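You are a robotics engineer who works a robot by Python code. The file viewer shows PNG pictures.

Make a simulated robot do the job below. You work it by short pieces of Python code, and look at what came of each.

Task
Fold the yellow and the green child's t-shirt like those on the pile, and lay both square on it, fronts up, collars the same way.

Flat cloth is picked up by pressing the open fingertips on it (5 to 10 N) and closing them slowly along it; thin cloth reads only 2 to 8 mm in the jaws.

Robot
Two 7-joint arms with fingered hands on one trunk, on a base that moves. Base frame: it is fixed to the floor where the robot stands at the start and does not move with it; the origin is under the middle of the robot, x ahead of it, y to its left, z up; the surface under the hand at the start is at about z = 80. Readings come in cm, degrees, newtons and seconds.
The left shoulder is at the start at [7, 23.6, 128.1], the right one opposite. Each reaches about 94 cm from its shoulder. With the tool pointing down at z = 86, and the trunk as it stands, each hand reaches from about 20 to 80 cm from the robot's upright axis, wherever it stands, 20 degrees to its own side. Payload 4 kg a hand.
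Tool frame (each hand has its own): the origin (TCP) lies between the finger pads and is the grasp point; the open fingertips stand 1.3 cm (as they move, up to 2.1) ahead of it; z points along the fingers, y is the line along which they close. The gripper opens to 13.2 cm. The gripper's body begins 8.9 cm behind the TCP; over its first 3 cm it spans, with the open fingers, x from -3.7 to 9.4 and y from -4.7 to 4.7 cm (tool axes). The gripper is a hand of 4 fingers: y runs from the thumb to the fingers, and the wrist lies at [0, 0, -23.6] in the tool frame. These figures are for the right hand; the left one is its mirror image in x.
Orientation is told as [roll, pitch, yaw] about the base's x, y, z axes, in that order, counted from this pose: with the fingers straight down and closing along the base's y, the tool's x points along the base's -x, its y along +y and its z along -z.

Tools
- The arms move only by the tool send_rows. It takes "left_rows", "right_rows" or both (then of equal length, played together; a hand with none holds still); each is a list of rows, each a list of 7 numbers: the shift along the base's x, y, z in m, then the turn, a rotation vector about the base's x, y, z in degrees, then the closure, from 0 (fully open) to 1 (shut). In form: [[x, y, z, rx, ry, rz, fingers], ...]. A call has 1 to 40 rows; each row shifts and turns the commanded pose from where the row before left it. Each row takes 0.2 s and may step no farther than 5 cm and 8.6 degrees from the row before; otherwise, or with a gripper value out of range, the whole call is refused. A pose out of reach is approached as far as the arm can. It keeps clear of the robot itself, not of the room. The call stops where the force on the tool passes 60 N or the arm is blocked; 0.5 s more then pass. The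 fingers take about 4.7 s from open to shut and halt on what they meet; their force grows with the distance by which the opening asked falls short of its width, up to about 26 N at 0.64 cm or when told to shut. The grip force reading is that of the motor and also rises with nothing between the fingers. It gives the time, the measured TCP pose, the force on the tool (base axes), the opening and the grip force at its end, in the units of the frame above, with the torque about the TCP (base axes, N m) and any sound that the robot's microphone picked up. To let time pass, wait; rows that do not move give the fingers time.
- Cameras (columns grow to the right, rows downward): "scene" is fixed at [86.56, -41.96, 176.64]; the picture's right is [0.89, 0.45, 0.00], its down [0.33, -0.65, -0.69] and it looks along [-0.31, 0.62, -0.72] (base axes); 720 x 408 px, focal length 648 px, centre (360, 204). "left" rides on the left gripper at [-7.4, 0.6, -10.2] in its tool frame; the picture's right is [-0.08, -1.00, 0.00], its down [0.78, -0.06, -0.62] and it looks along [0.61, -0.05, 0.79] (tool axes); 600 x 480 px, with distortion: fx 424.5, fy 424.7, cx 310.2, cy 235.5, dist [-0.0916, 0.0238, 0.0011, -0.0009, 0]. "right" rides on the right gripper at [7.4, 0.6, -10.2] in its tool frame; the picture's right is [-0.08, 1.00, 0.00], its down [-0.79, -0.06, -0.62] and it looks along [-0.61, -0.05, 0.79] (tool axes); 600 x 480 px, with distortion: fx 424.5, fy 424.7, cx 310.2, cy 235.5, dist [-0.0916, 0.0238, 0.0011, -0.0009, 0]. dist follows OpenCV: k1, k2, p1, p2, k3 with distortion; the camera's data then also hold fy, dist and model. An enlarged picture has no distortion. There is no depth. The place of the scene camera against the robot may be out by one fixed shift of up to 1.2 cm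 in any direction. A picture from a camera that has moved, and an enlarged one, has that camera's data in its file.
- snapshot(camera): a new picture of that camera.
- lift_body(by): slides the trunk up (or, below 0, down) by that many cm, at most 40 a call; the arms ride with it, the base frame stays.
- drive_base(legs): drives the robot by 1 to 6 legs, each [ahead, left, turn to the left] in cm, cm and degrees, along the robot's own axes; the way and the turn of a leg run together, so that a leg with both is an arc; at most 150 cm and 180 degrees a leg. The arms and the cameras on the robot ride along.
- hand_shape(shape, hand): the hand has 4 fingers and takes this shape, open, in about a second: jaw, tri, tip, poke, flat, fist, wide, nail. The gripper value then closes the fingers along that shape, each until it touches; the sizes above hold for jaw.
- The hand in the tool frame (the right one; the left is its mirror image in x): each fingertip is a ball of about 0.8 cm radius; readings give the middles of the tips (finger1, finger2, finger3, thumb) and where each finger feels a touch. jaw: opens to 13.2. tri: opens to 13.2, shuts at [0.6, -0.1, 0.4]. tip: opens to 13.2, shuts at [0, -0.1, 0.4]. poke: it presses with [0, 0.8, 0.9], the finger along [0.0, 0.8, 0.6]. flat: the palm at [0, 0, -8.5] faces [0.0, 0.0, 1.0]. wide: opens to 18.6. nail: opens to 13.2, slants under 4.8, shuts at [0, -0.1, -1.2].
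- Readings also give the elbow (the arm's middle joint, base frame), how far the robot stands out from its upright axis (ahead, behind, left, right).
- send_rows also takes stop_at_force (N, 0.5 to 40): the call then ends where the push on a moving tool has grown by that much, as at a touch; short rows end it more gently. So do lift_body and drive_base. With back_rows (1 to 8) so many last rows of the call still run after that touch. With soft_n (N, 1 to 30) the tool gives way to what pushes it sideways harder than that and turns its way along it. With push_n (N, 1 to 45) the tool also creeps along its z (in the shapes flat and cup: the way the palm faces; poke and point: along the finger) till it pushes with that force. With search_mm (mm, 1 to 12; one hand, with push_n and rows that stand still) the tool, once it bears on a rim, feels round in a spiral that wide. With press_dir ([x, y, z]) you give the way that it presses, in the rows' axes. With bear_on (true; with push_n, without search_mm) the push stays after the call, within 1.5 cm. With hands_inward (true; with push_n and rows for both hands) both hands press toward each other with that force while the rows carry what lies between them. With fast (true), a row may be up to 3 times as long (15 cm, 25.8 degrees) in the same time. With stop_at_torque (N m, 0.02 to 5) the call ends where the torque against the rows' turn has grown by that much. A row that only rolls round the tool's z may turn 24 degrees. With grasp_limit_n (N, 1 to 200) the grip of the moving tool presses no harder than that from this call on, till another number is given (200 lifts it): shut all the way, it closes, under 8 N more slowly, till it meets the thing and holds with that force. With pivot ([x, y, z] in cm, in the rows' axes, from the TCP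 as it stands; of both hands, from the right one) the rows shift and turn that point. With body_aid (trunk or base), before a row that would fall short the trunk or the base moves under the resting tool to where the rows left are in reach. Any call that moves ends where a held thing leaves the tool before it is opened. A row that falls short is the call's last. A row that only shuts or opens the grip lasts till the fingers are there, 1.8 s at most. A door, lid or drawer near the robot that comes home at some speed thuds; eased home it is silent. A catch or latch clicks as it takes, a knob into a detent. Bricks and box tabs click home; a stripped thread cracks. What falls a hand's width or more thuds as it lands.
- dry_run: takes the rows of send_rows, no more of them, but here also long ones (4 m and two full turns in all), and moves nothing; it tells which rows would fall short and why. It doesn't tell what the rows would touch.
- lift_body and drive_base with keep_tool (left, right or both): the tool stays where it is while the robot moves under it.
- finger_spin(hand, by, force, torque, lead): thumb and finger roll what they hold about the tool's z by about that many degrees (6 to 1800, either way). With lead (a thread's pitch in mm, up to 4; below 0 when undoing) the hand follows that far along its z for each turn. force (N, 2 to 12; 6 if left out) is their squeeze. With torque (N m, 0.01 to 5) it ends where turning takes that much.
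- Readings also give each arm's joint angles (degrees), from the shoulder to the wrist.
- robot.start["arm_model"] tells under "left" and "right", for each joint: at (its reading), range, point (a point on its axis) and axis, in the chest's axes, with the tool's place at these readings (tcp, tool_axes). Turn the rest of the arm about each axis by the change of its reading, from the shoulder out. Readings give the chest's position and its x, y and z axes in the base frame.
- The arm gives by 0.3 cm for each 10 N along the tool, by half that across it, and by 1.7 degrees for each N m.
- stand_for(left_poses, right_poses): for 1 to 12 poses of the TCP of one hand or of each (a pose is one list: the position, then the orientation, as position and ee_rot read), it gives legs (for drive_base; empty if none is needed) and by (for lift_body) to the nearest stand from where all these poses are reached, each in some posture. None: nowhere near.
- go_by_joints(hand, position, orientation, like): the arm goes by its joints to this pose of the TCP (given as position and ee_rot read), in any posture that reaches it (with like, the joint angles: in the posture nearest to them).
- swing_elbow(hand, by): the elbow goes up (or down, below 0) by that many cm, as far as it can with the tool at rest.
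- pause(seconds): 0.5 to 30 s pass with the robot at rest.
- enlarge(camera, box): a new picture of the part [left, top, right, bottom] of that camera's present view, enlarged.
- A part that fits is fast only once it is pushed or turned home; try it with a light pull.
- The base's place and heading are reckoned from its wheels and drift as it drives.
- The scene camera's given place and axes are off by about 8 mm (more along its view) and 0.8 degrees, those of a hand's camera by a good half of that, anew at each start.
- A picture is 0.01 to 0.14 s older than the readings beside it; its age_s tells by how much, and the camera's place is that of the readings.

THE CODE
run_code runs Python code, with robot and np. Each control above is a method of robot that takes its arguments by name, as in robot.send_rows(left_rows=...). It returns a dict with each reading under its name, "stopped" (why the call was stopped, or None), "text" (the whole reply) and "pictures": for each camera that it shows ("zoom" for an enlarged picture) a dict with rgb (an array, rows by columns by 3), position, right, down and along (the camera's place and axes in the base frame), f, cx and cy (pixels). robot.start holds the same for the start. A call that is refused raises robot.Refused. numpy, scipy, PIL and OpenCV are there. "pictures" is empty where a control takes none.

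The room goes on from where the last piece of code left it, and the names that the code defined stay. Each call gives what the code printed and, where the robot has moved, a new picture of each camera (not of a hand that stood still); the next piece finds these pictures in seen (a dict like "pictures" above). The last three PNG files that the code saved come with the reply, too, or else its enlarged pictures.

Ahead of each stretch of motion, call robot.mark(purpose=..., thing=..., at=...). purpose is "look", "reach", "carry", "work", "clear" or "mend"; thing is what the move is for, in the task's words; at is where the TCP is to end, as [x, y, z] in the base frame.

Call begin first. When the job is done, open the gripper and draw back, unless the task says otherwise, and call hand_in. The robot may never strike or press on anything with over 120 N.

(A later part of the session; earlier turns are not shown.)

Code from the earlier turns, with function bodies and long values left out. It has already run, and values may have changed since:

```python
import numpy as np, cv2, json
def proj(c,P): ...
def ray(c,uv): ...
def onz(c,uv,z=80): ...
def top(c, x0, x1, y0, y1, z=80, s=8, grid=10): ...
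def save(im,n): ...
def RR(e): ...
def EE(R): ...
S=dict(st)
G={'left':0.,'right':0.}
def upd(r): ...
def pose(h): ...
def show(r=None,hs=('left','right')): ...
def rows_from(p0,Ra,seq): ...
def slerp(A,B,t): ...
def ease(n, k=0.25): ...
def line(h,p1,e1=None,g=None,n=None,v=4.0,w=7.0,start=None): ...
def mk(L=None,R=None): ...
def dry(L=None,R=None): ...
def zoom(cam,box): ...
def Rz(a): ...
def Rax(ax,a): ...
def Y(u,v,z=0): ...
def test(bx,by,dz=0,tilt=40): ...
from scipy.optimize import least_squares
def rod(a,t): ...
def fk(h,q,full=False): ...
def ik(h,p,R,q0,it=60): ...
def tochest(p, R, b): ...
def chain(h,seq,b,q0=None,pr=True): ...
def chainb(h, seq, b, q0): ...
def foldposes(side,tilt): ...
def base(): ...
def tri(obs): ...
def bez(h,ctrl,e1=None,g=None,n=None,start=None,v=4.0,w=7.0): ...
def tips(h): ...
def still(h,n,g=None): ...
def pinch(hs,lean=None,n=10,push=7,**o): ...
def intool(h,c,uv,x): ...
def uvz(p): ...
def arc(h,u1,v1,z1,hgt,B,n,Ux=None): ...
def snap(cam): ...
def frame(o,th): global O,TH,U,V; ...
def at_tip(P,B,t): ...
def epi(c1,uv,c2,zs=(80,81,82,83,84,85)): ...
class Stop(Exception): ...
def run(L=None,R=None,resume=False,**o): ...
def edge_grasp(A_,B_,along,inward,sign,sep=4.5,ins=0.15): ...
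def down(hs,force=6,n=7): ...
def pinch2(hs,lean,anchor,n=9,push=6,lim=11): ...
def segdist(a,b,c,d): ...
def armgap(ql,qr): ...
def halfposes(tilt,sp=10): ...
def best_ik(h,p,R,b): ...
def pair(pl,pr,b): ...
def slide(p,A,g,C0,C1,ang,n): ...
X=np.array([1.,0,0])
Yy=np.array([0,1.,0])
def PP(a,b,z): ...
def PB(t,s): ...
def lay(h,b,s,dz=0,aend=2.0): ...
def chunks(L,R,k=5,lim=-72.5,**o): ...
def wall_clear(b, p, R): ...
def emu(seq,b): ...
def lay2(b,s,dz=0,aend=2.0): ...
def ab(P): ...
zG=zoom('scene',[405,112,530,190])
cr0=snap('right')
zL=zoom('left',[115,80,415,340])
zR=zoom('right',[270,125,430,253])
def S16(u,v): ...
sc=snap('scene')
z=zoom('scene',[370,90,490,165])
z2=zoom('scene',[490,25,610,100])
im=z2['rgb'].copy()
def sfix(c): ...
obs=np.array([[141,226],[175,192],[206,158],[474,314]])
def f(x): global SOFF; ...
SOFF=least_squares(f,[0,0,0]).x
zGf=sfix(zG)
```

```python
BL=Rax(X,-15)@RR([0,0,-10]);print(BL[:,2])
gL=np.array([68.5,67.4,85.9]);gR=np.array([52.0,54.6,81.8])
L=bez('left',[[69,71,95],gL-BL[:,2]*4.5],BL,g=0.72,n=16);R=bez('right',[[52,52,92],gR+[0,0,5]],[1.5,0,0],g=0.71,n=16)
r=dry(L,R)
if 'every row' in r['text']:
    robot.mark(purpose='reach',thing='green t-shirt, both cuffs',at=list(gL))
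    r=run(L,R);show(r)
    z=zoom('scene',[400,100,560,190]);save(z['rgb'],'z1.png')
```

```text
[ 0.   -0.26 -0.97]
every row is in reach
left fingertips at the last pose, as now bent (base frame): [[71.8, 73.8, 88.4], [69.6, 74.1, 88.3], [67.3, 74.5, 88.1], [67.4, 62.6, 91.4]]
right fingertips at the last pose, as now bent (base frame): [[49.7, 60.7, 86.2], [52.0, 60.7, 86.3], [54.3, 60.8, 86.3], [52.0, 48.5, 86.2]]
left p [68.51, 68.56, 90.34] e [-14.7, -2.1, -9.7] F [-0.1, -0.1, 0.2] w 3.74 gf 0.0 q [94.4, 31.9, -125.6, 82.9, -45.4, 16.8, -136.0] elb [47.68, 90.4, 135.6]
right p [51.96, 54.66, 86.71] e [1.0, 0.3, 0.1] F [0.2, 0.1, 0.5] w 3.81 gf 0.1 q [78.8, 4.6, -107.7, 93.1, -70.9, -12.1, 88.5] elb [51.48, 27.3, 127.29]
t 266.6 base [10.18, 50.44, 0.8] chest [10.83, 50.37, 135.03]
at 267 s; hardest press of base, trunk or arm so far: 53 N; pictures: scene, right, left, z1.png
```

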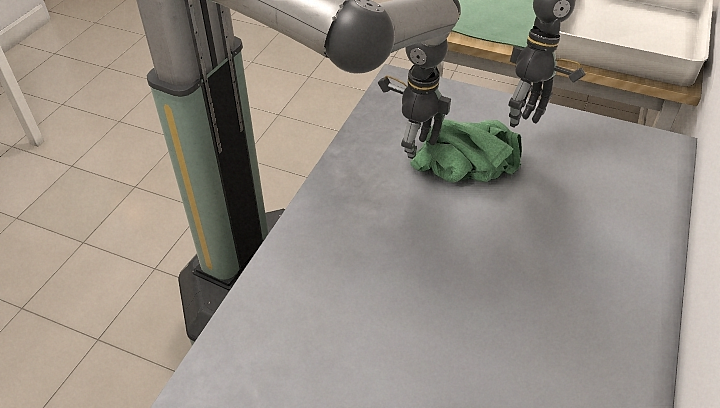

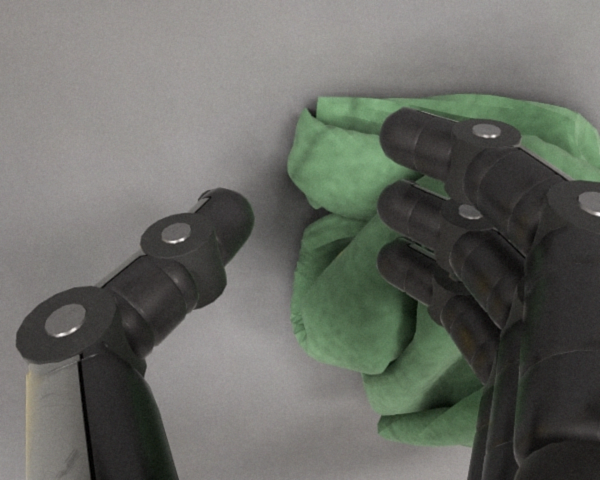

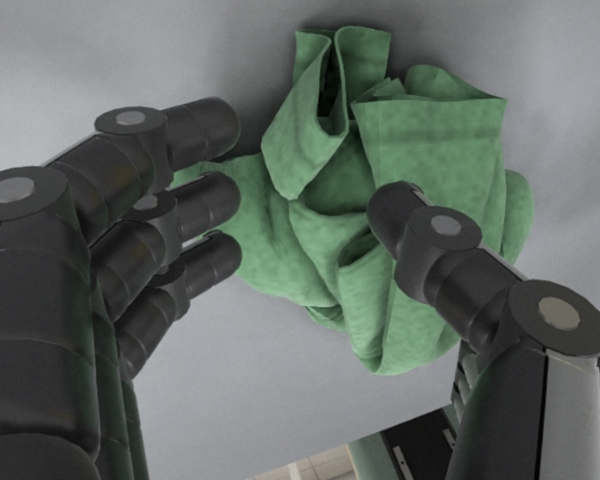

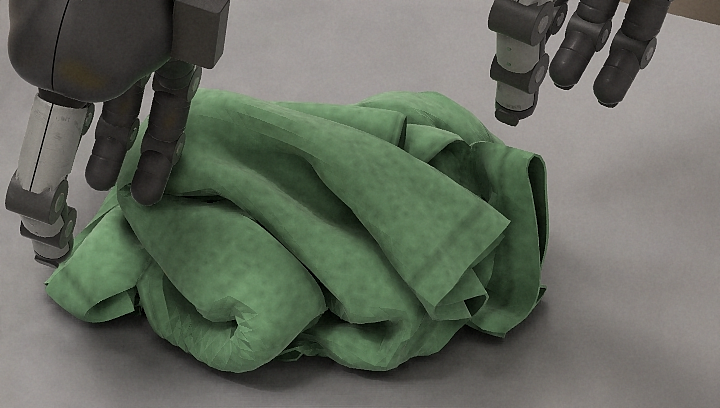

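```python
cl=seen['left'];cr=seen['right']
for nm,a,b in (('top',[335,136],(728,432)),('armpit',[290,200],(555,340)),('side',[261,145],(620,260)),('hem corner',[351,103],(748,435)),('low',[296,30],(792,265))):
    P,e=tri([(cl,a),(zL,S16(*b))]);print(nm,P,e)
for nm,a,b in (('tip',[318,96],(652,168)),('a',[304,108],(630,138)),('mid',[288,168],(422,102)),('end',[314,208],(268,220))):
    P,e=tri([(cr,a),(zR,np.array(b)/1.4)]);print(nm,P,e)
print(onz(cr,[[500,95],[400,98],[385,225]],81.5),onz(cr,[[385,225]],84))
```

```text
top [69.09 66.52 86.79] [array([3.7, 3.4]), array([ 2.5, -4.4])]
armpit [65.31 68.24 84.19] [array([-0.2, -0.1]), array([-0. ,  0.1])]
side [67.16 68.85 82.06] [array([1.2, 1.2]), array([ 1.2, -1.7])]
hem corner [69.5  65.3  85.33] [array([5.3, 5.4]), array([ 4. , -6.5])]
low [71.33 66.03 79.42] [array([1.2, 1.6]), array([ 1.5, -1.6])]
tip [50.49 55.18 80.44] [array([-0.5, -0.5]), array([-1. ,  1.4])]
a [50.8  54.58 80.75] [array([-1., -1.]), array([-2.1,  2.7])]
mid [53.29 53.65 80.9 ] [array([-1.8, -1.7]), array([-3.5,  5.2])]
end [55.28 54.67 81.24] [array([-0.3, -0.3]), array([-0.5,  1.1])]
[[50.56 62.05 81.5 ]
 [50.44 58.24 81.5 ]
 [56.32 57.84 81.5 ]] [[54.43 57.39 84.  ]]
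at 267 s; hardest press of base, trunk or arm so far: 53 N; pictures: none, as the robot has not moved
```

```python
BL=pose('left')[1]
tL=np.array([68.0,66.05,85.1])-BL@[0,-2.75,0.27]
L=bez('left',[tL+[0,0,3.5],tL],BL,n=6);R=line('right',[51.6,55.2,82.0],[1.5,0,0],n=6)
r=run(L,R,resume=True);show(r);print(tips('left'))
cl=snap('left');cr=snap('right');save(np.hstack([cl['rgb'],cr['rgb']]),'z1.png')
r=down(['right'],force=5,n=5)
```

```text
left p [68.43, 68.67, 84.55] e [-14.7, -2.1, -9.7] F [0.0, 0.2, 0.7] w 3.71 gf 0.0 q [87.7, 29.2, -126.7, 76.4, -41.1, 15.9, -138.2] elb [48.32, 89.0, 131.89]
right p [51.67, 55.2, 82.16] e [1.9, -0.3, 0.1] F [0.5, -0.2, 5.1] w 3.84 gf 0.0 q [74.0, 3.4, -110.4, 88.0, -66.1, -15.5, 84.5] elb [50.71, 28.01, 124.51]
t 268.4 base [10.18, 50.44, 0.8] chest [10.78, 50.38, 135.04]
[[71.12 70.76 83.48]
 [68.92 71.11 83.33]
 [66.57 71.5  83.35]
 [67.98 65.94 84.88]]
right z 82.18 F [0.7, -0.9, 5.2] cop y 1.91 cop x -2.13
at 270 s; hardest press of base, trunk or arm so far: 53 N; pictures: scene, right, left, z1.png
```

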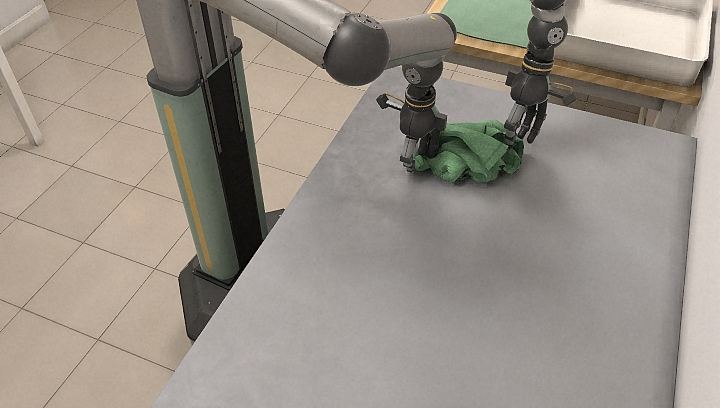

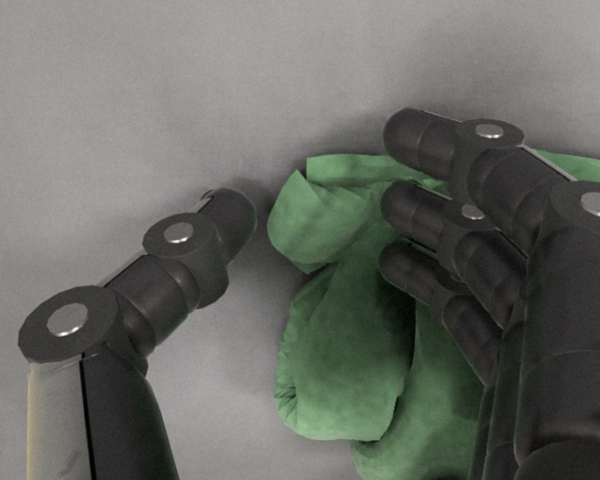

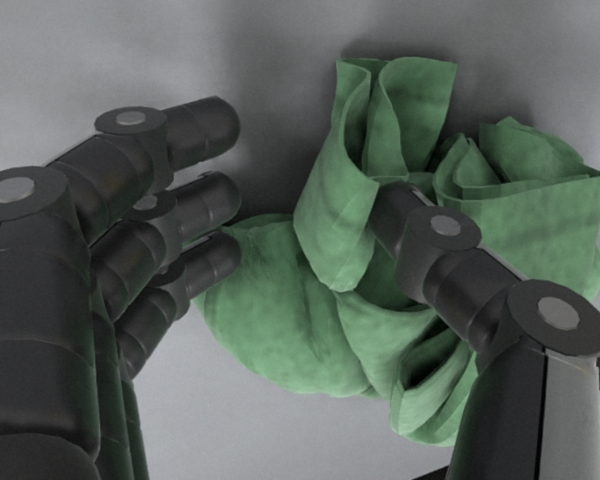

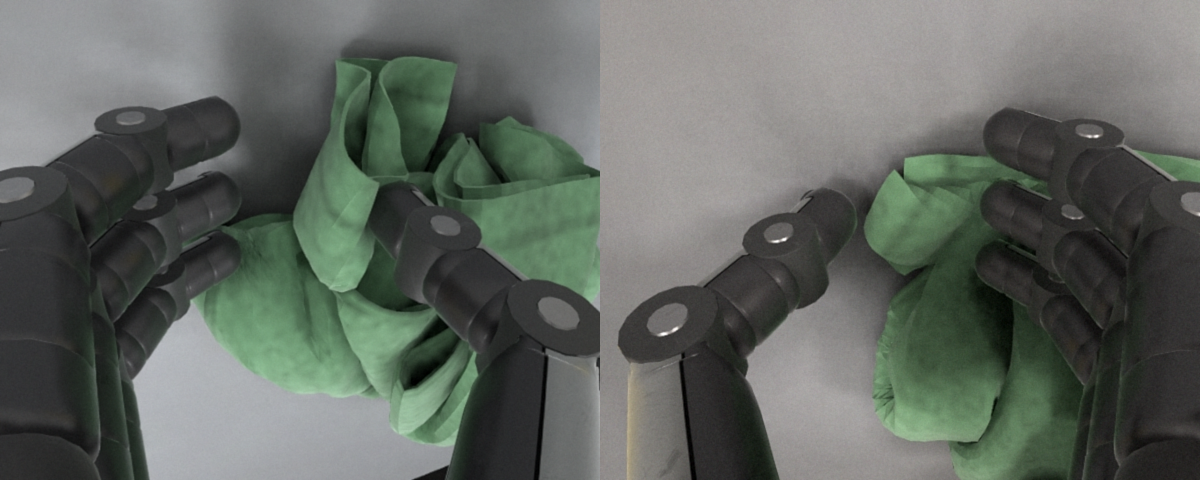

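```python
robot.mark(purpose='work',thing='green t-shirt, pinch both cuffs',at=list(pose('right')[0]))
p,A=pose('right');R=line('right',p+[-0.2,0,-0.3],Rax(Yy,-12)@RR([6,0,0]),n=3)
p,A=pose('left');L=line('left',p-A[:,1]*1.7,g=1.0,n=10);L+=[L[-1]]*2
R+=[R[-1]]*9
r=run(L,R,resume=True,grasp_limit_n=14);show(r)
r=down(['right'],force=4,n=3)
r=pinch2(['right'],{'right':0},{'right':1.2},n=10,push=4,lim=14)
```

```text
left p [68.2, 67.11, 85.07] e [-14.7, -2.1, -9.7] F [-0.1, 0.4, 0.1] w 0.34 gf 13.9 q [88.0, 28.3, -125.9, 77.7, -41.7, 14.8, -136.6] elb [48.61, 88.37, 132.11]
right p [51.4, 55.22, 81.86] e [5.8, -11.8, 0.2] F [0.1, -0.1, 4.5] w 3.77 gf 0.1 q [73.0, 6.3, -113.5, 98.0, -60.5, -32.1, 88.0] elb [50.51, 26.17, 123.7]
t 273.0 base [10.18, 50.44, 0.8] chest [10.77, 50.4, 135.04]
right z 81.89 F [0.2, 0.4, 3.7] cop y -0.83 cop x 2.56
right [51.43, 56.36, 81.71] w 0.41 gf 14.4 [[2.29, 0.38, 0.31], [0.0, 1.24, 0.57], [-2.34, 0.59, 0.31], [0.02, -0.56, 0.14]] [0.3, -0.2, 4.4]
at 277 s; hardest press of base, trunk or arm so far: 53 N; pictures: scene, right, left
```

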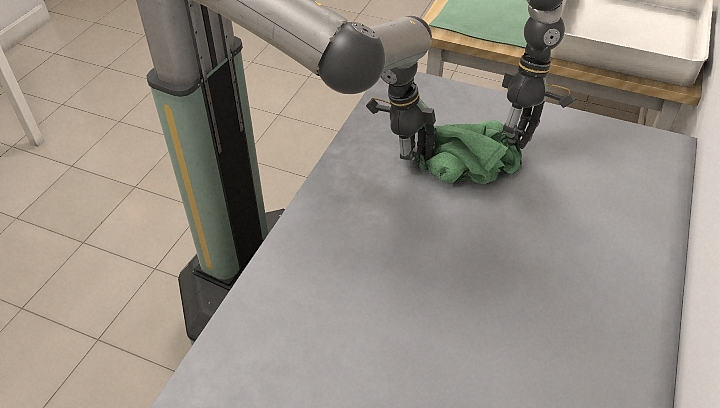

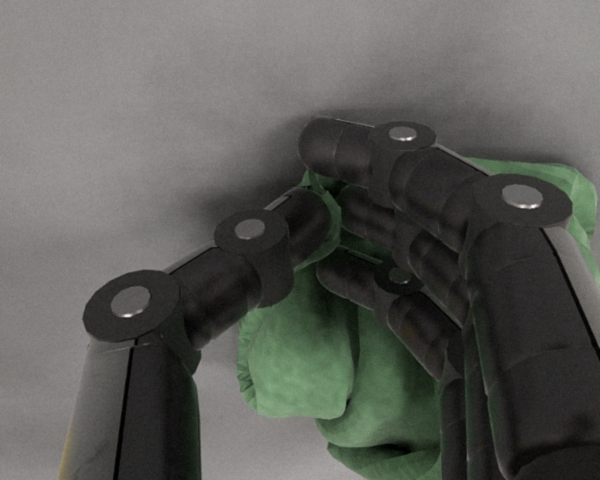

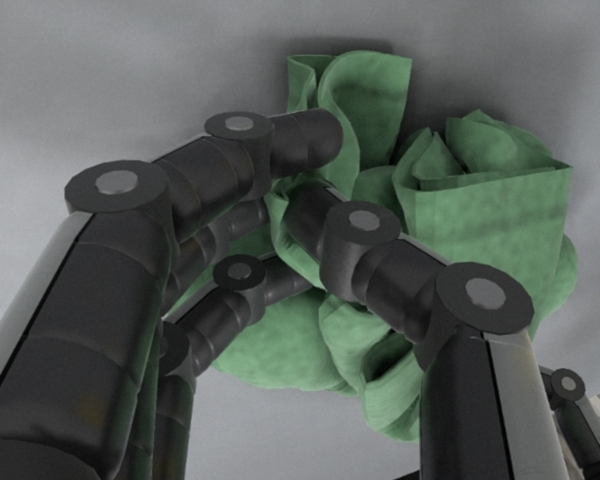

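```python
robot.mark(purpose='work',thing='green t-shirt, lift and spread it by the cuffs',at=[58,66,118])
L=bez('left',[[69,69,100],[62,68,117]],Rax(Yy,-20)@RR([0,0,45]),n=16)
R=bez('right',[[50.5,54,87],[52,46,90]],Rax(Yy,-10)@RR([0,0,40]),n=16)
r=dry(L,R)
if 'every row' in r['text']:
    r=run(L,R);show(r)
    z=zoom('scene',[330,0,640,220]);save(cv2.resize(z['rgb'],None,fx=1.4,fy=1.4,interpolation=cv2.INTER_CUBIC),'z1.png')
```

```text
every row is in reach
left fingertips at the last pose, as now bent (base frame): [[63.7, 69.6, 117.4], [61.4, 68.9, 116.0], [60.6, 66.4, 116.2], [62.3, 67.8, 116.9]]
right fingertips at the last pose, as now bent (base frame): [[50.1, 44.8, 89.3], [51.3, 47.0, 89.2], [53.5, 47.9, 89.8], [52.3, 45.6, 89.8]]
left p [62.04, 68.03, 117.0] e [-14.5, -14.1, 46.9] F [-0.1, 0.1, -0.4] w 0.0 gf 14.1 q [128.4, 38.7, -114.4, 124.0, -71.6, 4.6, -52.4] elb [40.31, 93.62, 152.11]
right p [52.04, 45.99, 89.86] e [-6.3, -7.7, 40.4] F [0.3, 0.1, 0.6] w 0.1 gf 13.7 q [88.0, 15.4, -115.7, 114.2, -67.7, -22.3, 57.7] elb [51.7, 20.59, 132.59]
t 281.0 base [10.18, 50.44, 0.8] chest [10.76, 50.37, 135.08]
at 281 s; hardest press of base, trunk or arm so far: 53 N; pictures: scene, right, left, z1.png
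```

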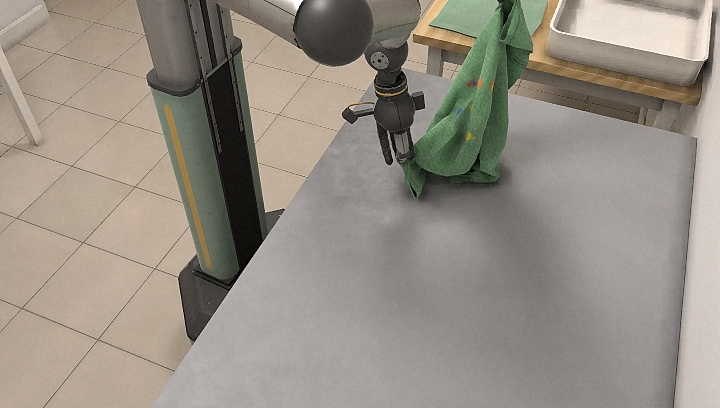

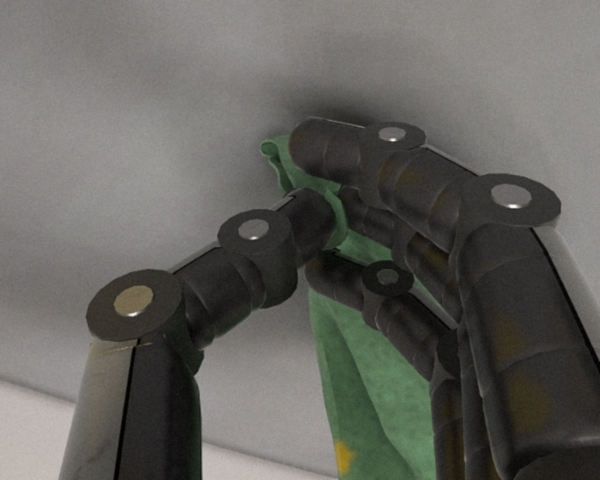

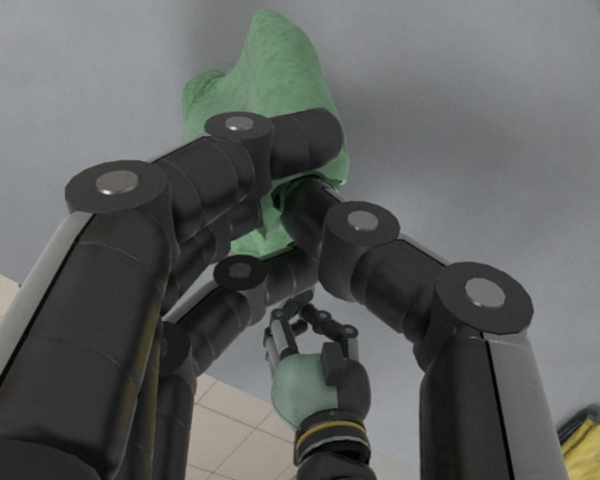

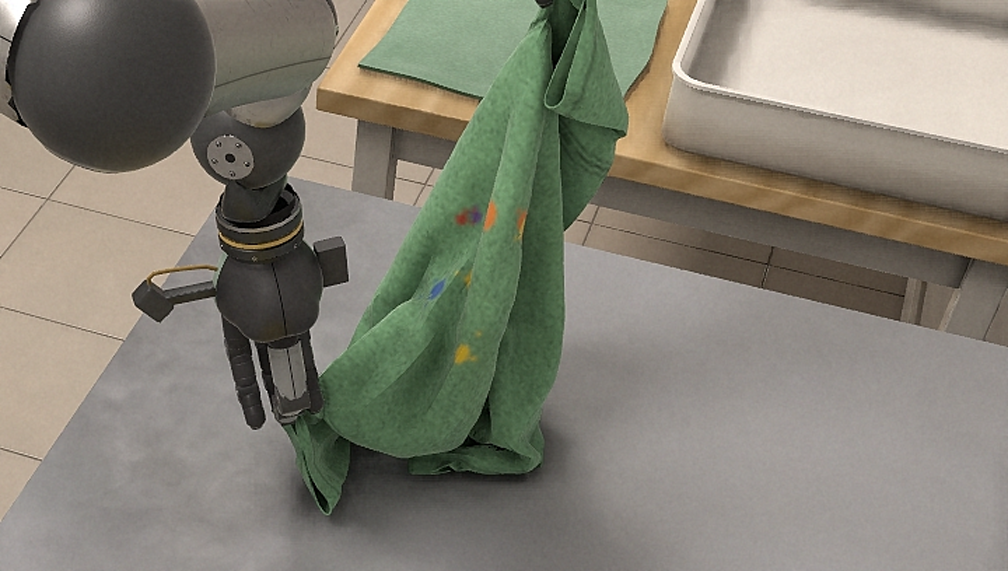

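```python
BL=Rax(Yy,-25)@Rax(X,-15)@RR([0,0,80]);BR=Rax(Yy,-25)@Rax(X,15)@RR([0,0,80])
L=line('left',[56,67,121],BL,n=16);R=bez('right',[[54,36,103],[56,25,121]],BR,n=16)
r=dry(L,R)
if 'every row' in r['text']:
    r=run(L,R);show(r)
    z=zoom('scene',[250,0,610,260]);save(cv2.resize(z['rgb'],None,fx=1.5,fy=1.5,interpolation=cv2.INTER_CUBIC),'z1.png')
```

```text
every row is in reach
left fingertips at the last pose, as now bent (base frame): [[56.8, 69.1, 120.5], [55.2, 67.1, 119.7], [55.6, 64.8, 121.2], [56.2, 66.9, 120.9]]
right fingertips at the last pose, as now bent (base frame): [[55.8, 22.9, 120.1], [55.1, 25.4, 119.9], [56.0, 27.3, 121.4], [56.3, 24.9, 121.1]]
left p [55.91, 67.03, 120.98] e [-27.5, 8.9, 74.3] F [-0.4, -0.2, -0.1] w 0.0 gf 14.6 q [131.0, 57.8, -105.9, 139.7, -67.0, 6.0, -18.4] elb [33.21, 101.81, 148.4]
right p [55.9, 24.98, 120.99] e [-23.2, -17.8, 87.0] F [0.3, 0.1, 0.6] w 0.0 gf 14.1 q [126.1, 75.9, -98.7, 138.2, -76.0, 9.9, -15.8] elb [27.4, -6.01, 141.6]
t 288.5 base [10.18, 50.44, 0.8] chest [10.59, 50.25, 135.17]
at 289 s; hardest press of base, trunk or arm so far: 53 N; pictures: scene, right, left, z1.png
```

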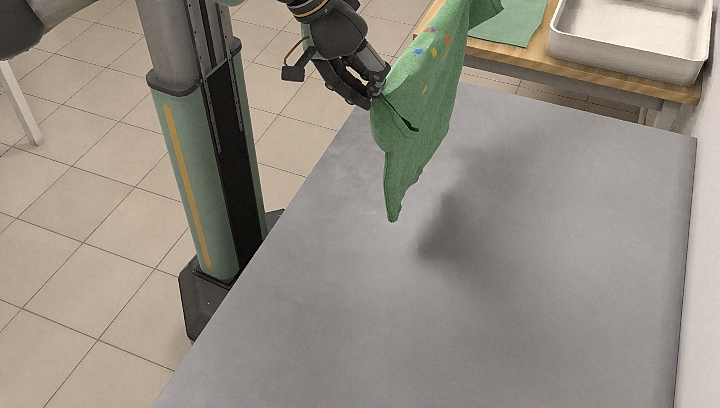

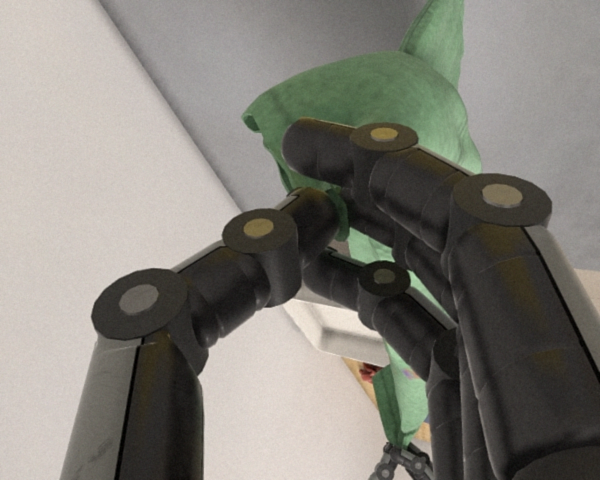

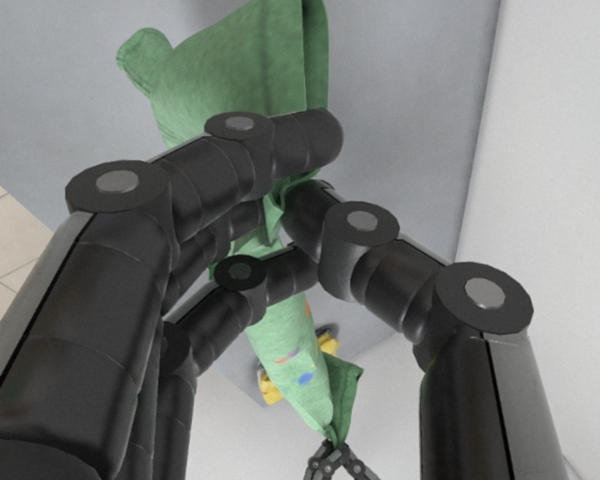

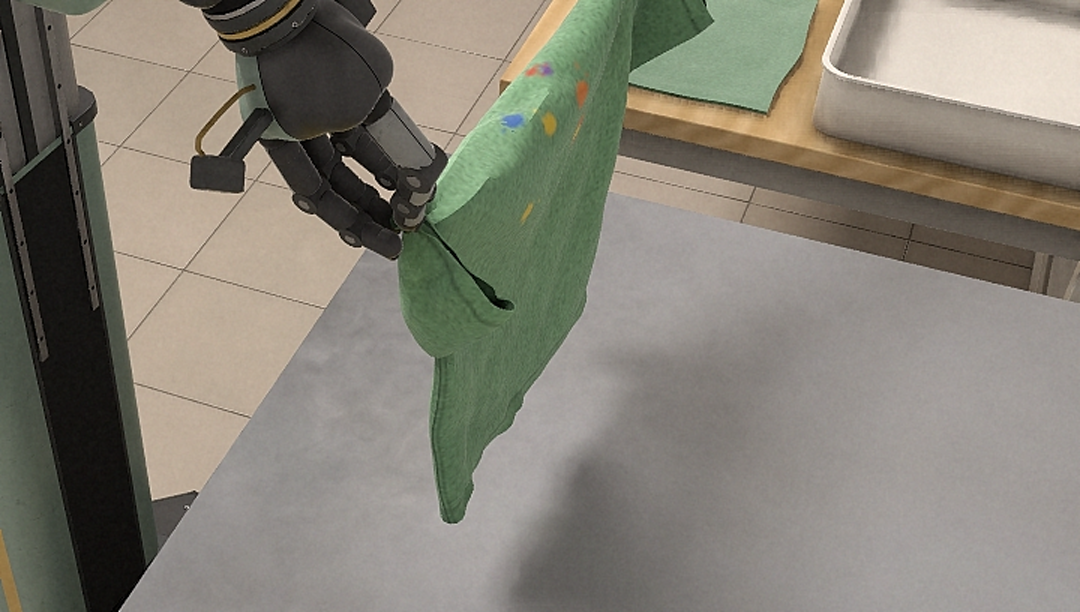

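```python
r=upd(robot.drive_base(legs=[[-6,-8,0]]));show(r)
yc=(pose('left')[0][1]+pose('right')[0][1])/2;print(yc)
def HB(t,s,yaw=90): return Rax(Yy,-t)@Rax(X,s)@RR([0,0,yaw])
hw=21.3
def laypath(h,sg):
    q=bez(h,[[43,yc+sg*hw,118],[41.5,yc+sg*hw,112.5]],HB(8,-sg*15,85),n=7)
    q+=bez(h,[[44,yc+sg*hw,107],[60,yc+sg*hw,91],[68,yc+sg*hw,85],[72,yc+sg*hw,83.6]],HB(0,-sg*20,85),n=18,start=q[-1])
    return q
L=laypath('left',1);R=laypath('right',-1)
r=dry(L,R)
```

```text
left p [49.96, 58.71, 121.06] e [-27.6, 8.8, 74.4] F [0.0, -0.3, -0.8] w 0.0 gf 13.9 q [130.9, 57.6, -105.9, 139.6, -67.0, 6.0, -18.4] elb [27.4, 93.71, 148.39]
right p [49.96, 16.67, 121.01] e [-23.2, -18.0, 87.0] F [0.7, 0.0, 0.9] w 0.0 gf 13.7 q [126.1, 75.9, -98.7, 138.1, -75.9, 9.9, -15.8] elb [21.6, -14.09, 141.51]
t 290.8 base [4.03, 42.26, 0.8] chest [4.61, 41.92, 135.16]
37.69
left hand would fall short: row 5 (row 5: joint 4, 5 at its end (1 is at the shoulder); short by 2.2 cm and 3.0 degrees; another posture of the arm reaches the last pose; with body_aid the robot looks for a place from which the rows are in reach)
left fingertips at the last pose, as now bent (base frame): [[72.4, 61.3, 82.5], [70.8, 59.1, 82.8], [72.0, 57.0, 84.1], [72.3, 59.2, 83.4]]
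right fingertips at the last pose, as now bent (base frame): [[72.1, 14.5, 82.6], [70.8, 17.0, 82.9], [72.3, 18.9, 84.1], [72.5, 16.6, 83.4]]
at 291 s; hardest press of base, trunk or arm so far: 53 N; pictures: scene, right, left
```

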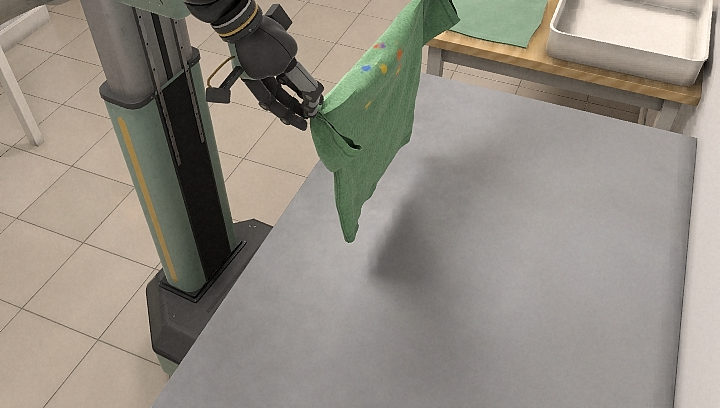

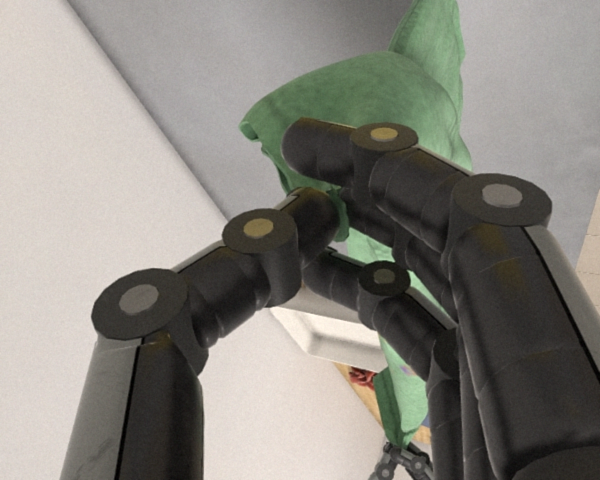

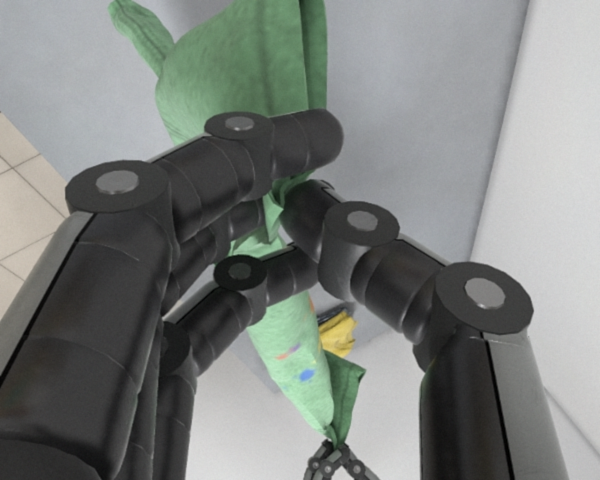

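```python
c=seen['scene'];d=ray(c,[[350,241]])[0];p=np.array(c['position'])
for y in(18,20,22): print(p+d*(y-p[1])/d[1])
def laypath(h,sg):
    q=bez(h,[[46,yc+sg*hw,117],[44,yc+sg*hw,111]],HB(3,-sg*15,85),n=7)
    q+=bez(h,[[45,yc+sg*hw,107],[61,yc+sg*hw,91],[69,yc+sg*hw,85],[73,yc+sg*hw,83.6]],HB(5,-sg*20,85),n=18,start=q[-1])
    return q
L=laypath('left',1);R=laypath('right',-1)
r=dry(L,R)
if 'every row' in r['text']:
    robot.mark(purpose='work',thing='green t-shirt, lay it out front down',at=list(L[-1][0]))
    r=run(L,R);show(r)
    z=zoom('scene',[280,110,620,340]);save(cv2.resize(z['rgb'],None,fx=1.5,fy=1.5,interpolation=cv2.INTER_CUBIC),'z1.png')
    save(top(sfix(z),30,95,0,75,z=80.6,s=11,grid=5),'t1.png')
```

```text
[54.34 18.   96.68]
[53.26 20.   94.01]
[52.19 22.   91.34]
every row is in reach
left fingertips at the last pose, as now bent (base frame): [[73.5, 61.3, 82.6], [71.9, 59.1, 82.7], [73.0, 57.0, 84.1], [73.4, 59.2, 83.4]]
right fingertips at the last pose, as now bent (base frame): [[73.2, 14.5, 82.6], [71.9, 17.0, 82.8], [73.2, 18.9, 84.1], [73.5, 16.6, 83.5]]
left p [73.17, 59.27, 83.44] e [-7.2, 19.4, 82.8] F [-0.3, 0.1, -0.3] w 0.0 gf 13.9 q [79.4, 17.1, -124.3, 44.5, -36.8, 30.1, -53.0] elb [44.2, 74.0, 127.29]
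right p [73.26, 16.63, 83.55] e [-3.4, -20.0, 86.5] F [0.0, 0.2, 0.5] w 0.0 gf 14.6 q [77.6, 24.6, -120.4, 40.3, -41.8, 33.2, -54.5] elb [43.49, 7.12, 126.79]
t 299.5 base [4.06, 42.3, 0.8] chest [5.07, 42.19, 135.33]
at 300 s; hardest press of base, trunk or arm so far: 53 N; pictures: scene, right, left, z1.png, t1.png
```

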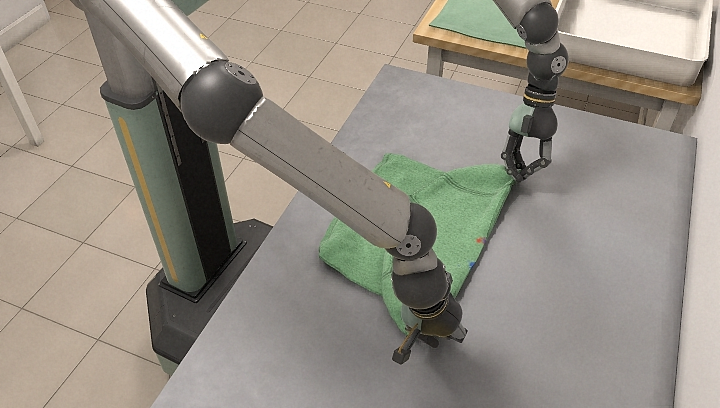

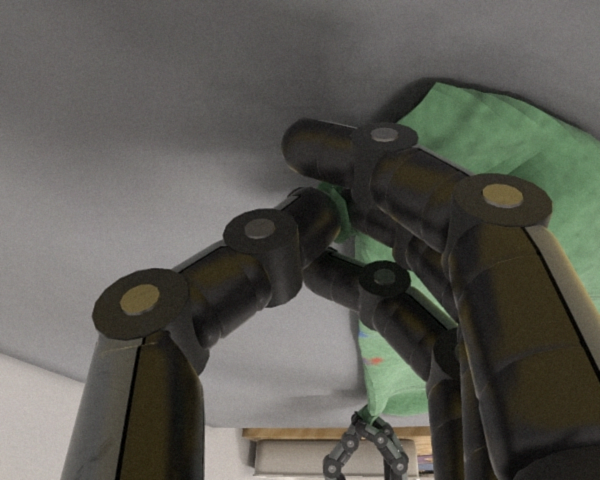

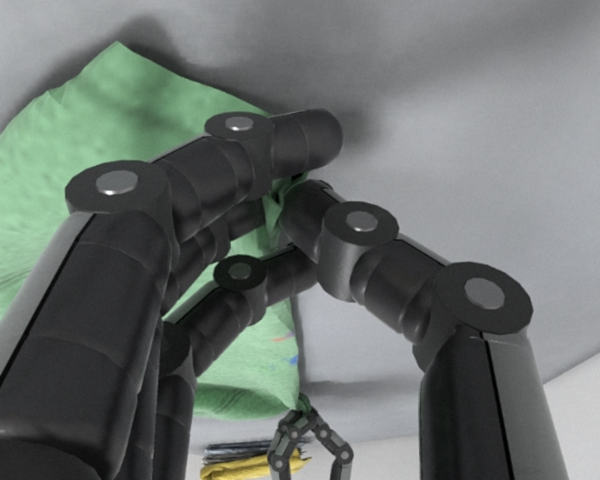

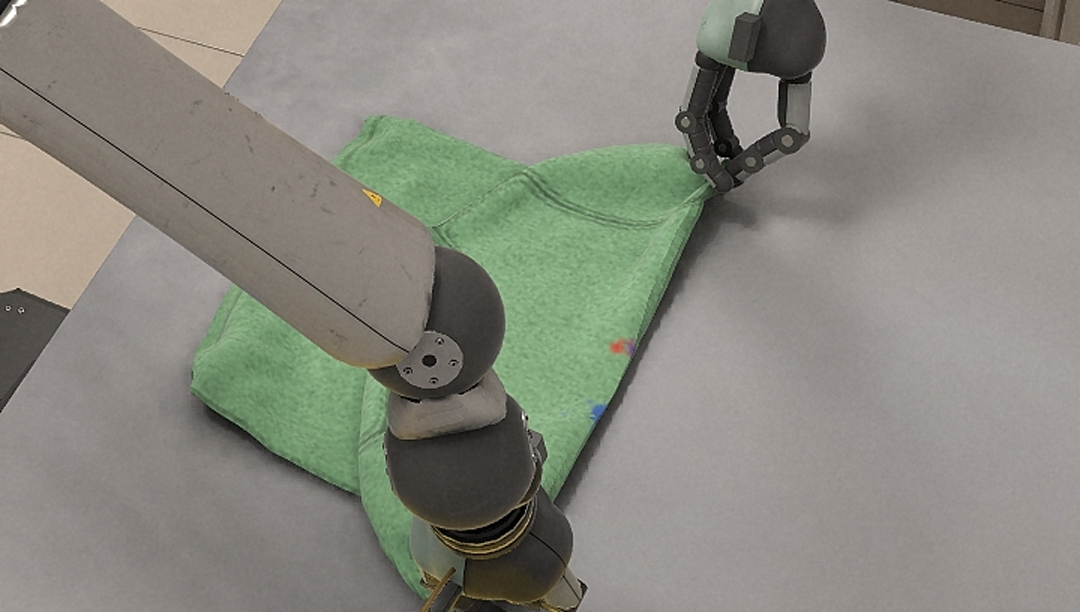

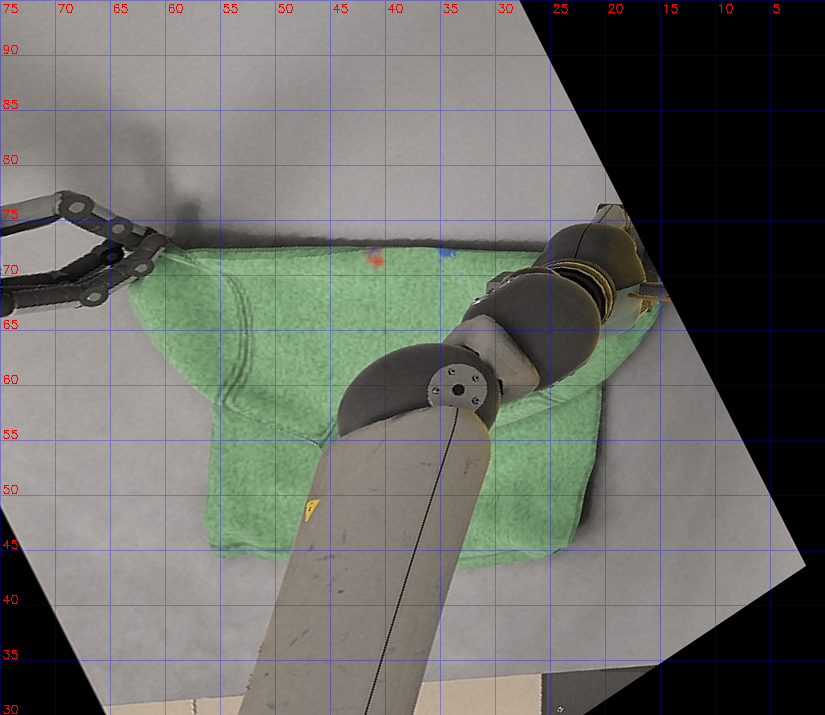

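```python
robot.mark(purpose='reach',thing='green t-shirt, the sleeves beside the shoulder seams',at=[63,58,82])
L=line('left',pose('left')[0]+[0.4,0.5,0.6],g=0.76,n=7);R=line('right',pose('right')[0]+[0.4,-0.5,0.6],g=0.76,n=7)
L+=bez('left',[L[-1][0]+[0,1,7],[63.5,59,89]],[1,0,48],g=0.76,n=10,start=L[-1]);R+=bez('right',[R[-1][0]+[0,-1,7],[63.5,17,89]],[1,0,132],g=0.76,n=10,start=R[-1])
r=dry(L,R)
if 'every row' in r['text']:
    r=run(L,R,resume=True);show(r)
    cl=snap('left');cr=snap('right')
    save(np.hstack([top(cl,38,82,15,70,z=80.7,s=11,grid=5),top(cr,38,82,5,60,z=80.7,s=11,grid=5)]),'t2.png')
    z=zoom('scene',[280,110,620,380]);save(top(sfix(z),30,95,0,75,z=80.6,s=11,grid=5),'t1.png')
```

```text
every row is in reach
left fingertips at the last pose, as now bent (base frame): [[65.1, 60.6, 88.8], [62.5, 59.8, 88.4], [62.1, 57.1, 88.8], [63.7, 58.8, 88.9]]
right fingertips at the last pose, as now bent (base frame): [[65.1, 15.4, 88.8], [62.4, 16.1, 88.3], [61.8, 18.7, 88.8], [63.6, 17.2, 88.9]]
left p [63.51, 58.98, 89.01] e [1.0, 0.2, 48.2] F [0.1, 0.2, -0.2] w 3.09 gf 0.1 q [93.8, 18.3, -126.8, 76.0, -56.7, 11.9, -72.5] elb [44.91, 74.81, 135.39]
right p [63.48, 17.09, 88.98] e [0.8, -0.4, 131.9] F [0.3, 0.0, 0.3] w 3.09 gf 0.1 q [93.4, 30.8, -125.5, 78.6, -57.9, 9.5, -81.8] elb [43.09, 3.5, 135.1]
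t 305.2 base [4.06, 42.3, 0.8] chest [5.07, 42.18, 134.99]
at 305 s; hardest press of base, trunk or arm so far: 53 N; pictures: scene, right, left, t2.png, t1.png
```

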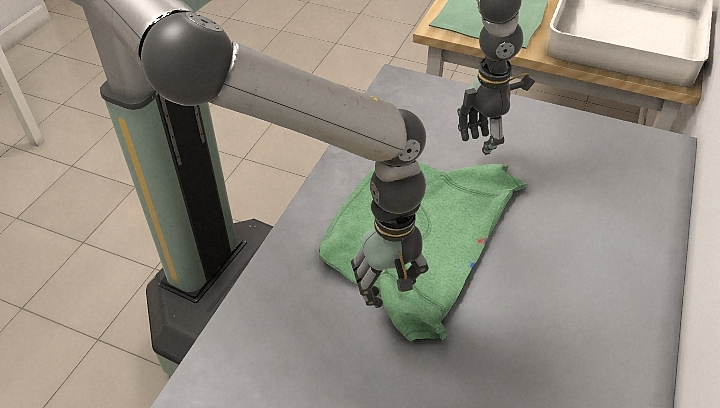

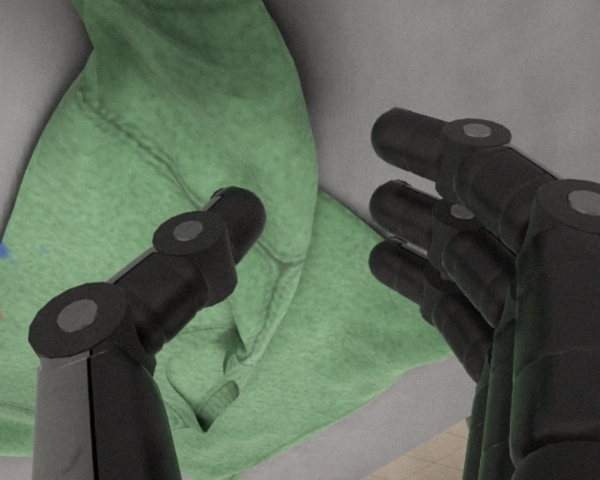

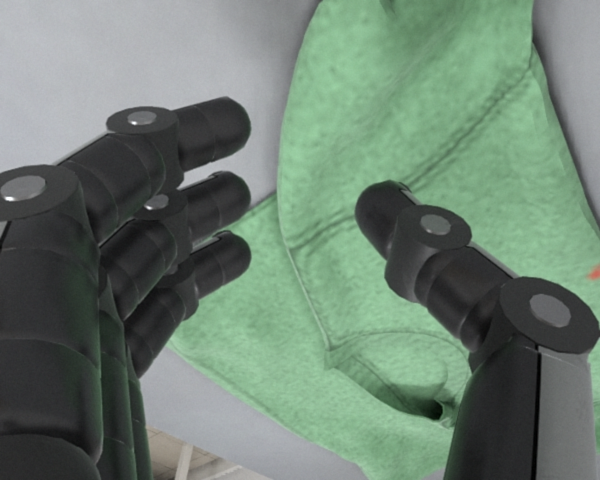

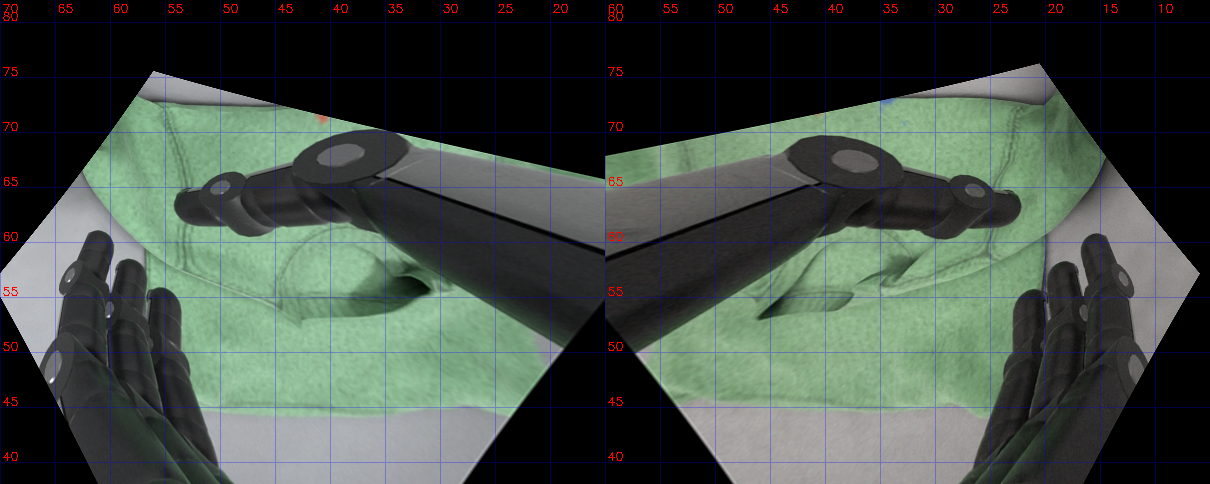

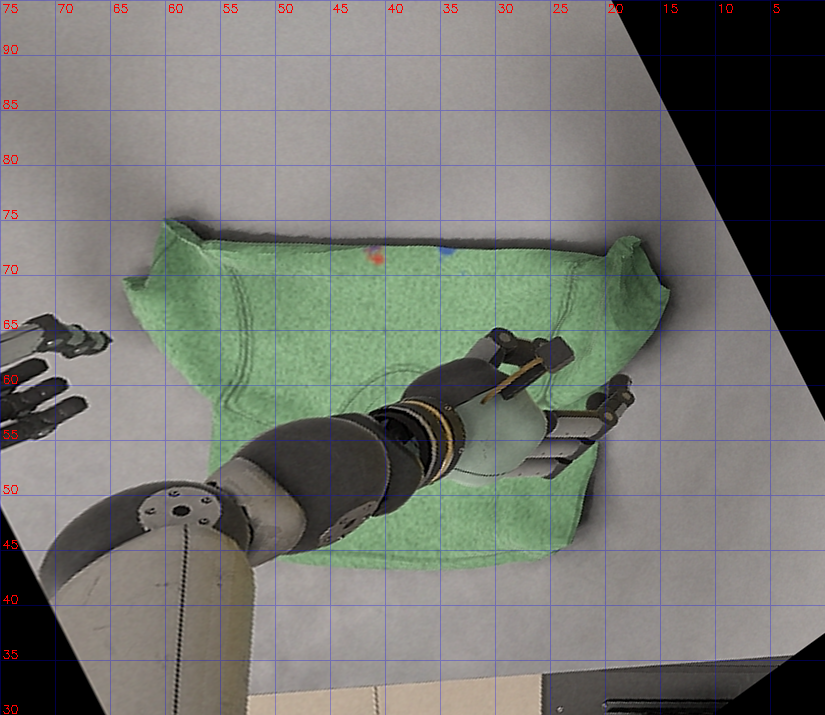

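```python
pl=onz(seen['left'],[[289,248],[280,215],[277,185]],81.2);pr=onz(seen['right'],[[303,262],[313,228],[318,195]],81.2);print(pl,pr)
gL,yL=edge_grasp(pl[0],pl[2],2.0,X,-1,sep=4.7,ins=-0.1);gR,yR=edge_grasp(pr[0],pr[2],2.2,X,-1,sep=4.7,ins=-0.1);print(gL,yL,gR,yR)
L=bez('left',[[gL[0],gL[1],86],[gL[0],gL[1],81.95]],[1,0,yL],n=7);R=bez('right',[[gR[0],gR[1],86],[gR[0],gR[1],82.1]],[1,0,yR],n=7)
r=run(L,R,resume=True);show(r)
```

```text
[[57.85 53.77 81.2 ]
 [58.88 55.78 81.2 ]
 [59.92 57.26 81.2 ]] [[58.53 24.11 81.2 ]
 [59.56 21.86 81.2 ]
 [60.63 20.07 81.2 ]]
[60.71 54.39 81.2 ] 59.26125909080196 [61.45 23.14 81.2 ] 117.412342413456
left p [60.68, 54.32, 81.99] e [0.9, -0.2, 59.4] F [-0.5, 0.5, -0.5] w 3.09 gf 0.1 q [84.1, 13.0, -124.4, 71.9, -55.0, 5.1, -59.1] elb [45.19, 71.5, 129.71]
right p [61.36, 23.13, 82.18] e [1.1, 0.0, 117.7] F [0.2, -0.1, 1.2] w 3.09 gf 0.0 q [83.4, 24.0, -121.5, 74.5, -56.3, 3.0, -64.0] elb [44.28, 7.39, 129.59]
t 307.1 base [4.06, 42.3, 0.8] chest [5.03, 42.16, 134.99]
at 307 s; hardest press of base, trunk or arm so far: 53 N; pictures: scene, right, left
```

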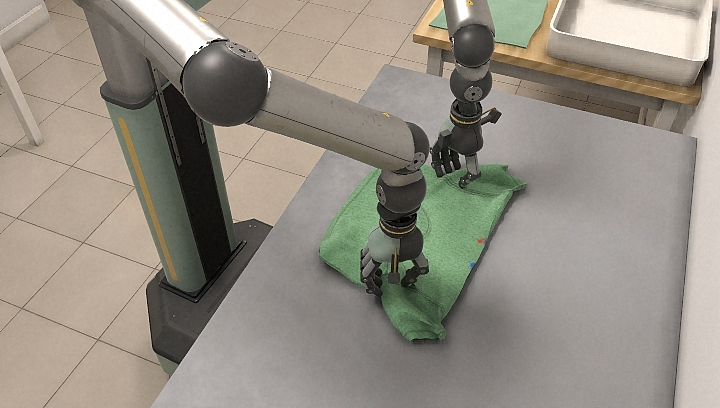

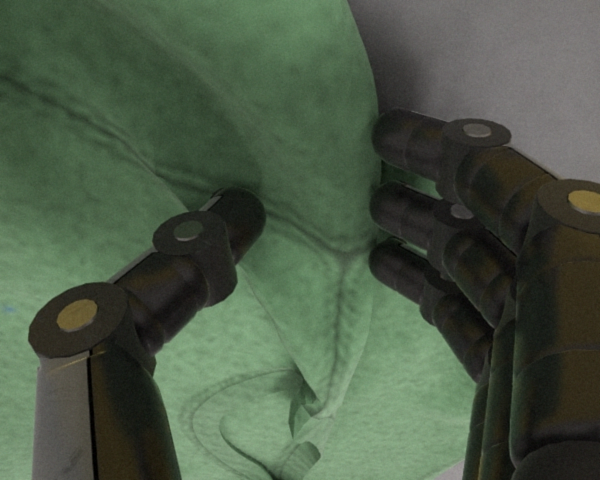

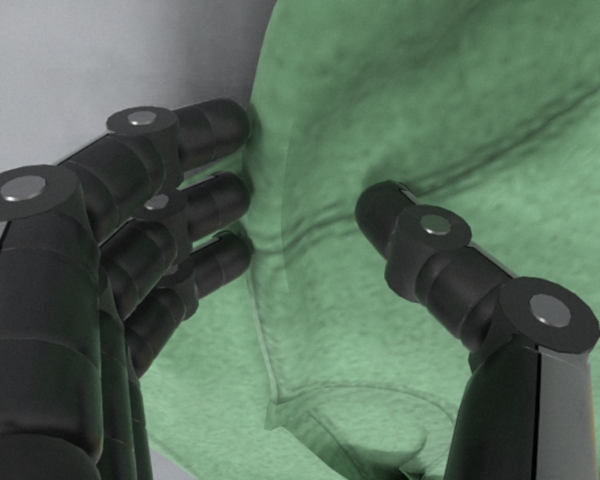

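```python
robot.mark(purpose='work',thing='green t-shirt, pinch both shoulders',at=list(pose('right')[0]))
seqs=[]
for h,dz in(('left',-0.2),('right',-0.05)):
    p,A=pose(h);q=[(p-A[:,1]*[1,1,0]*1.1*t+[0,0,dz*t],A,G[h]+(1-G[h])*t) for t in np.linspace(0,1,10)[1:]];seqs.append(q+[q[-1]]*3)
r=run(*seqs,resume=True,grasp_limit_n=12);show(r)
if min(S['left_grip_width'],S['right_grip_width'])>0.15:
    L=line('left',pose('left')[0]+[0.5,0,5],n=5);R=line('right',pose('right')[0]+[0.5,0,5],n=5)
    r=run(L,R);show(r)
z=zoom('scene',[300,130,560,350]);save(z['rgb'],'z1.png')
```

```text
left p [61.71, 53.77, 81.79] e [1.1, -0.3, 59.2] F [-0.5, 0.1, 0.6] w 0.37 gf 11.8 q [83.6, 10.9, -124.6, 68.1, -55.2, 6.7, -60.3] elb [45.32, 70.31, 129.42]
right p [62.37, 23.66, 82.09] e [1.1, 0.0, 117.7] F [-0.2, 0.1, 0.7] w 0.48 gf 11.5 q [83.1, 22.2, -121.4, 71.4, -56.5, 4.4, -64.9] elb [44.61, 8.51, 129.39]
t 310.0 base [4.06, 42.3, 0.8] chest [5.05, 42.19, 134.99]
left p [62.22, 53.84, 86.78] e [1.1, -0.3, 59.3] F [-0.2, -0.1, 0.1] w 0.03 gf 11.7 q [88.8, 13.2, -122.2, 73.3, -59.2, 7.9, -58.8] elb [45.48, 71.61, 132.59]
right p [62.94, 23.64, 87.07] e [1.1, 0.0, 117.7] F [0.3, 0.1, 0.0] w 0.0 gf 12.0 q [88.2, 24.4, -119.5, 76.2, -60.9, 5.6, -63.5] elb [44.49, 7.29, 132.4]
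t 311.6 base [4.06, 42.3, 0.8] chest [5.06, 42.19, 134.99]
at 312 s; hardest press of base, trunk or arm so far: 53 N; pictures: scene, right, left, z1.png
```

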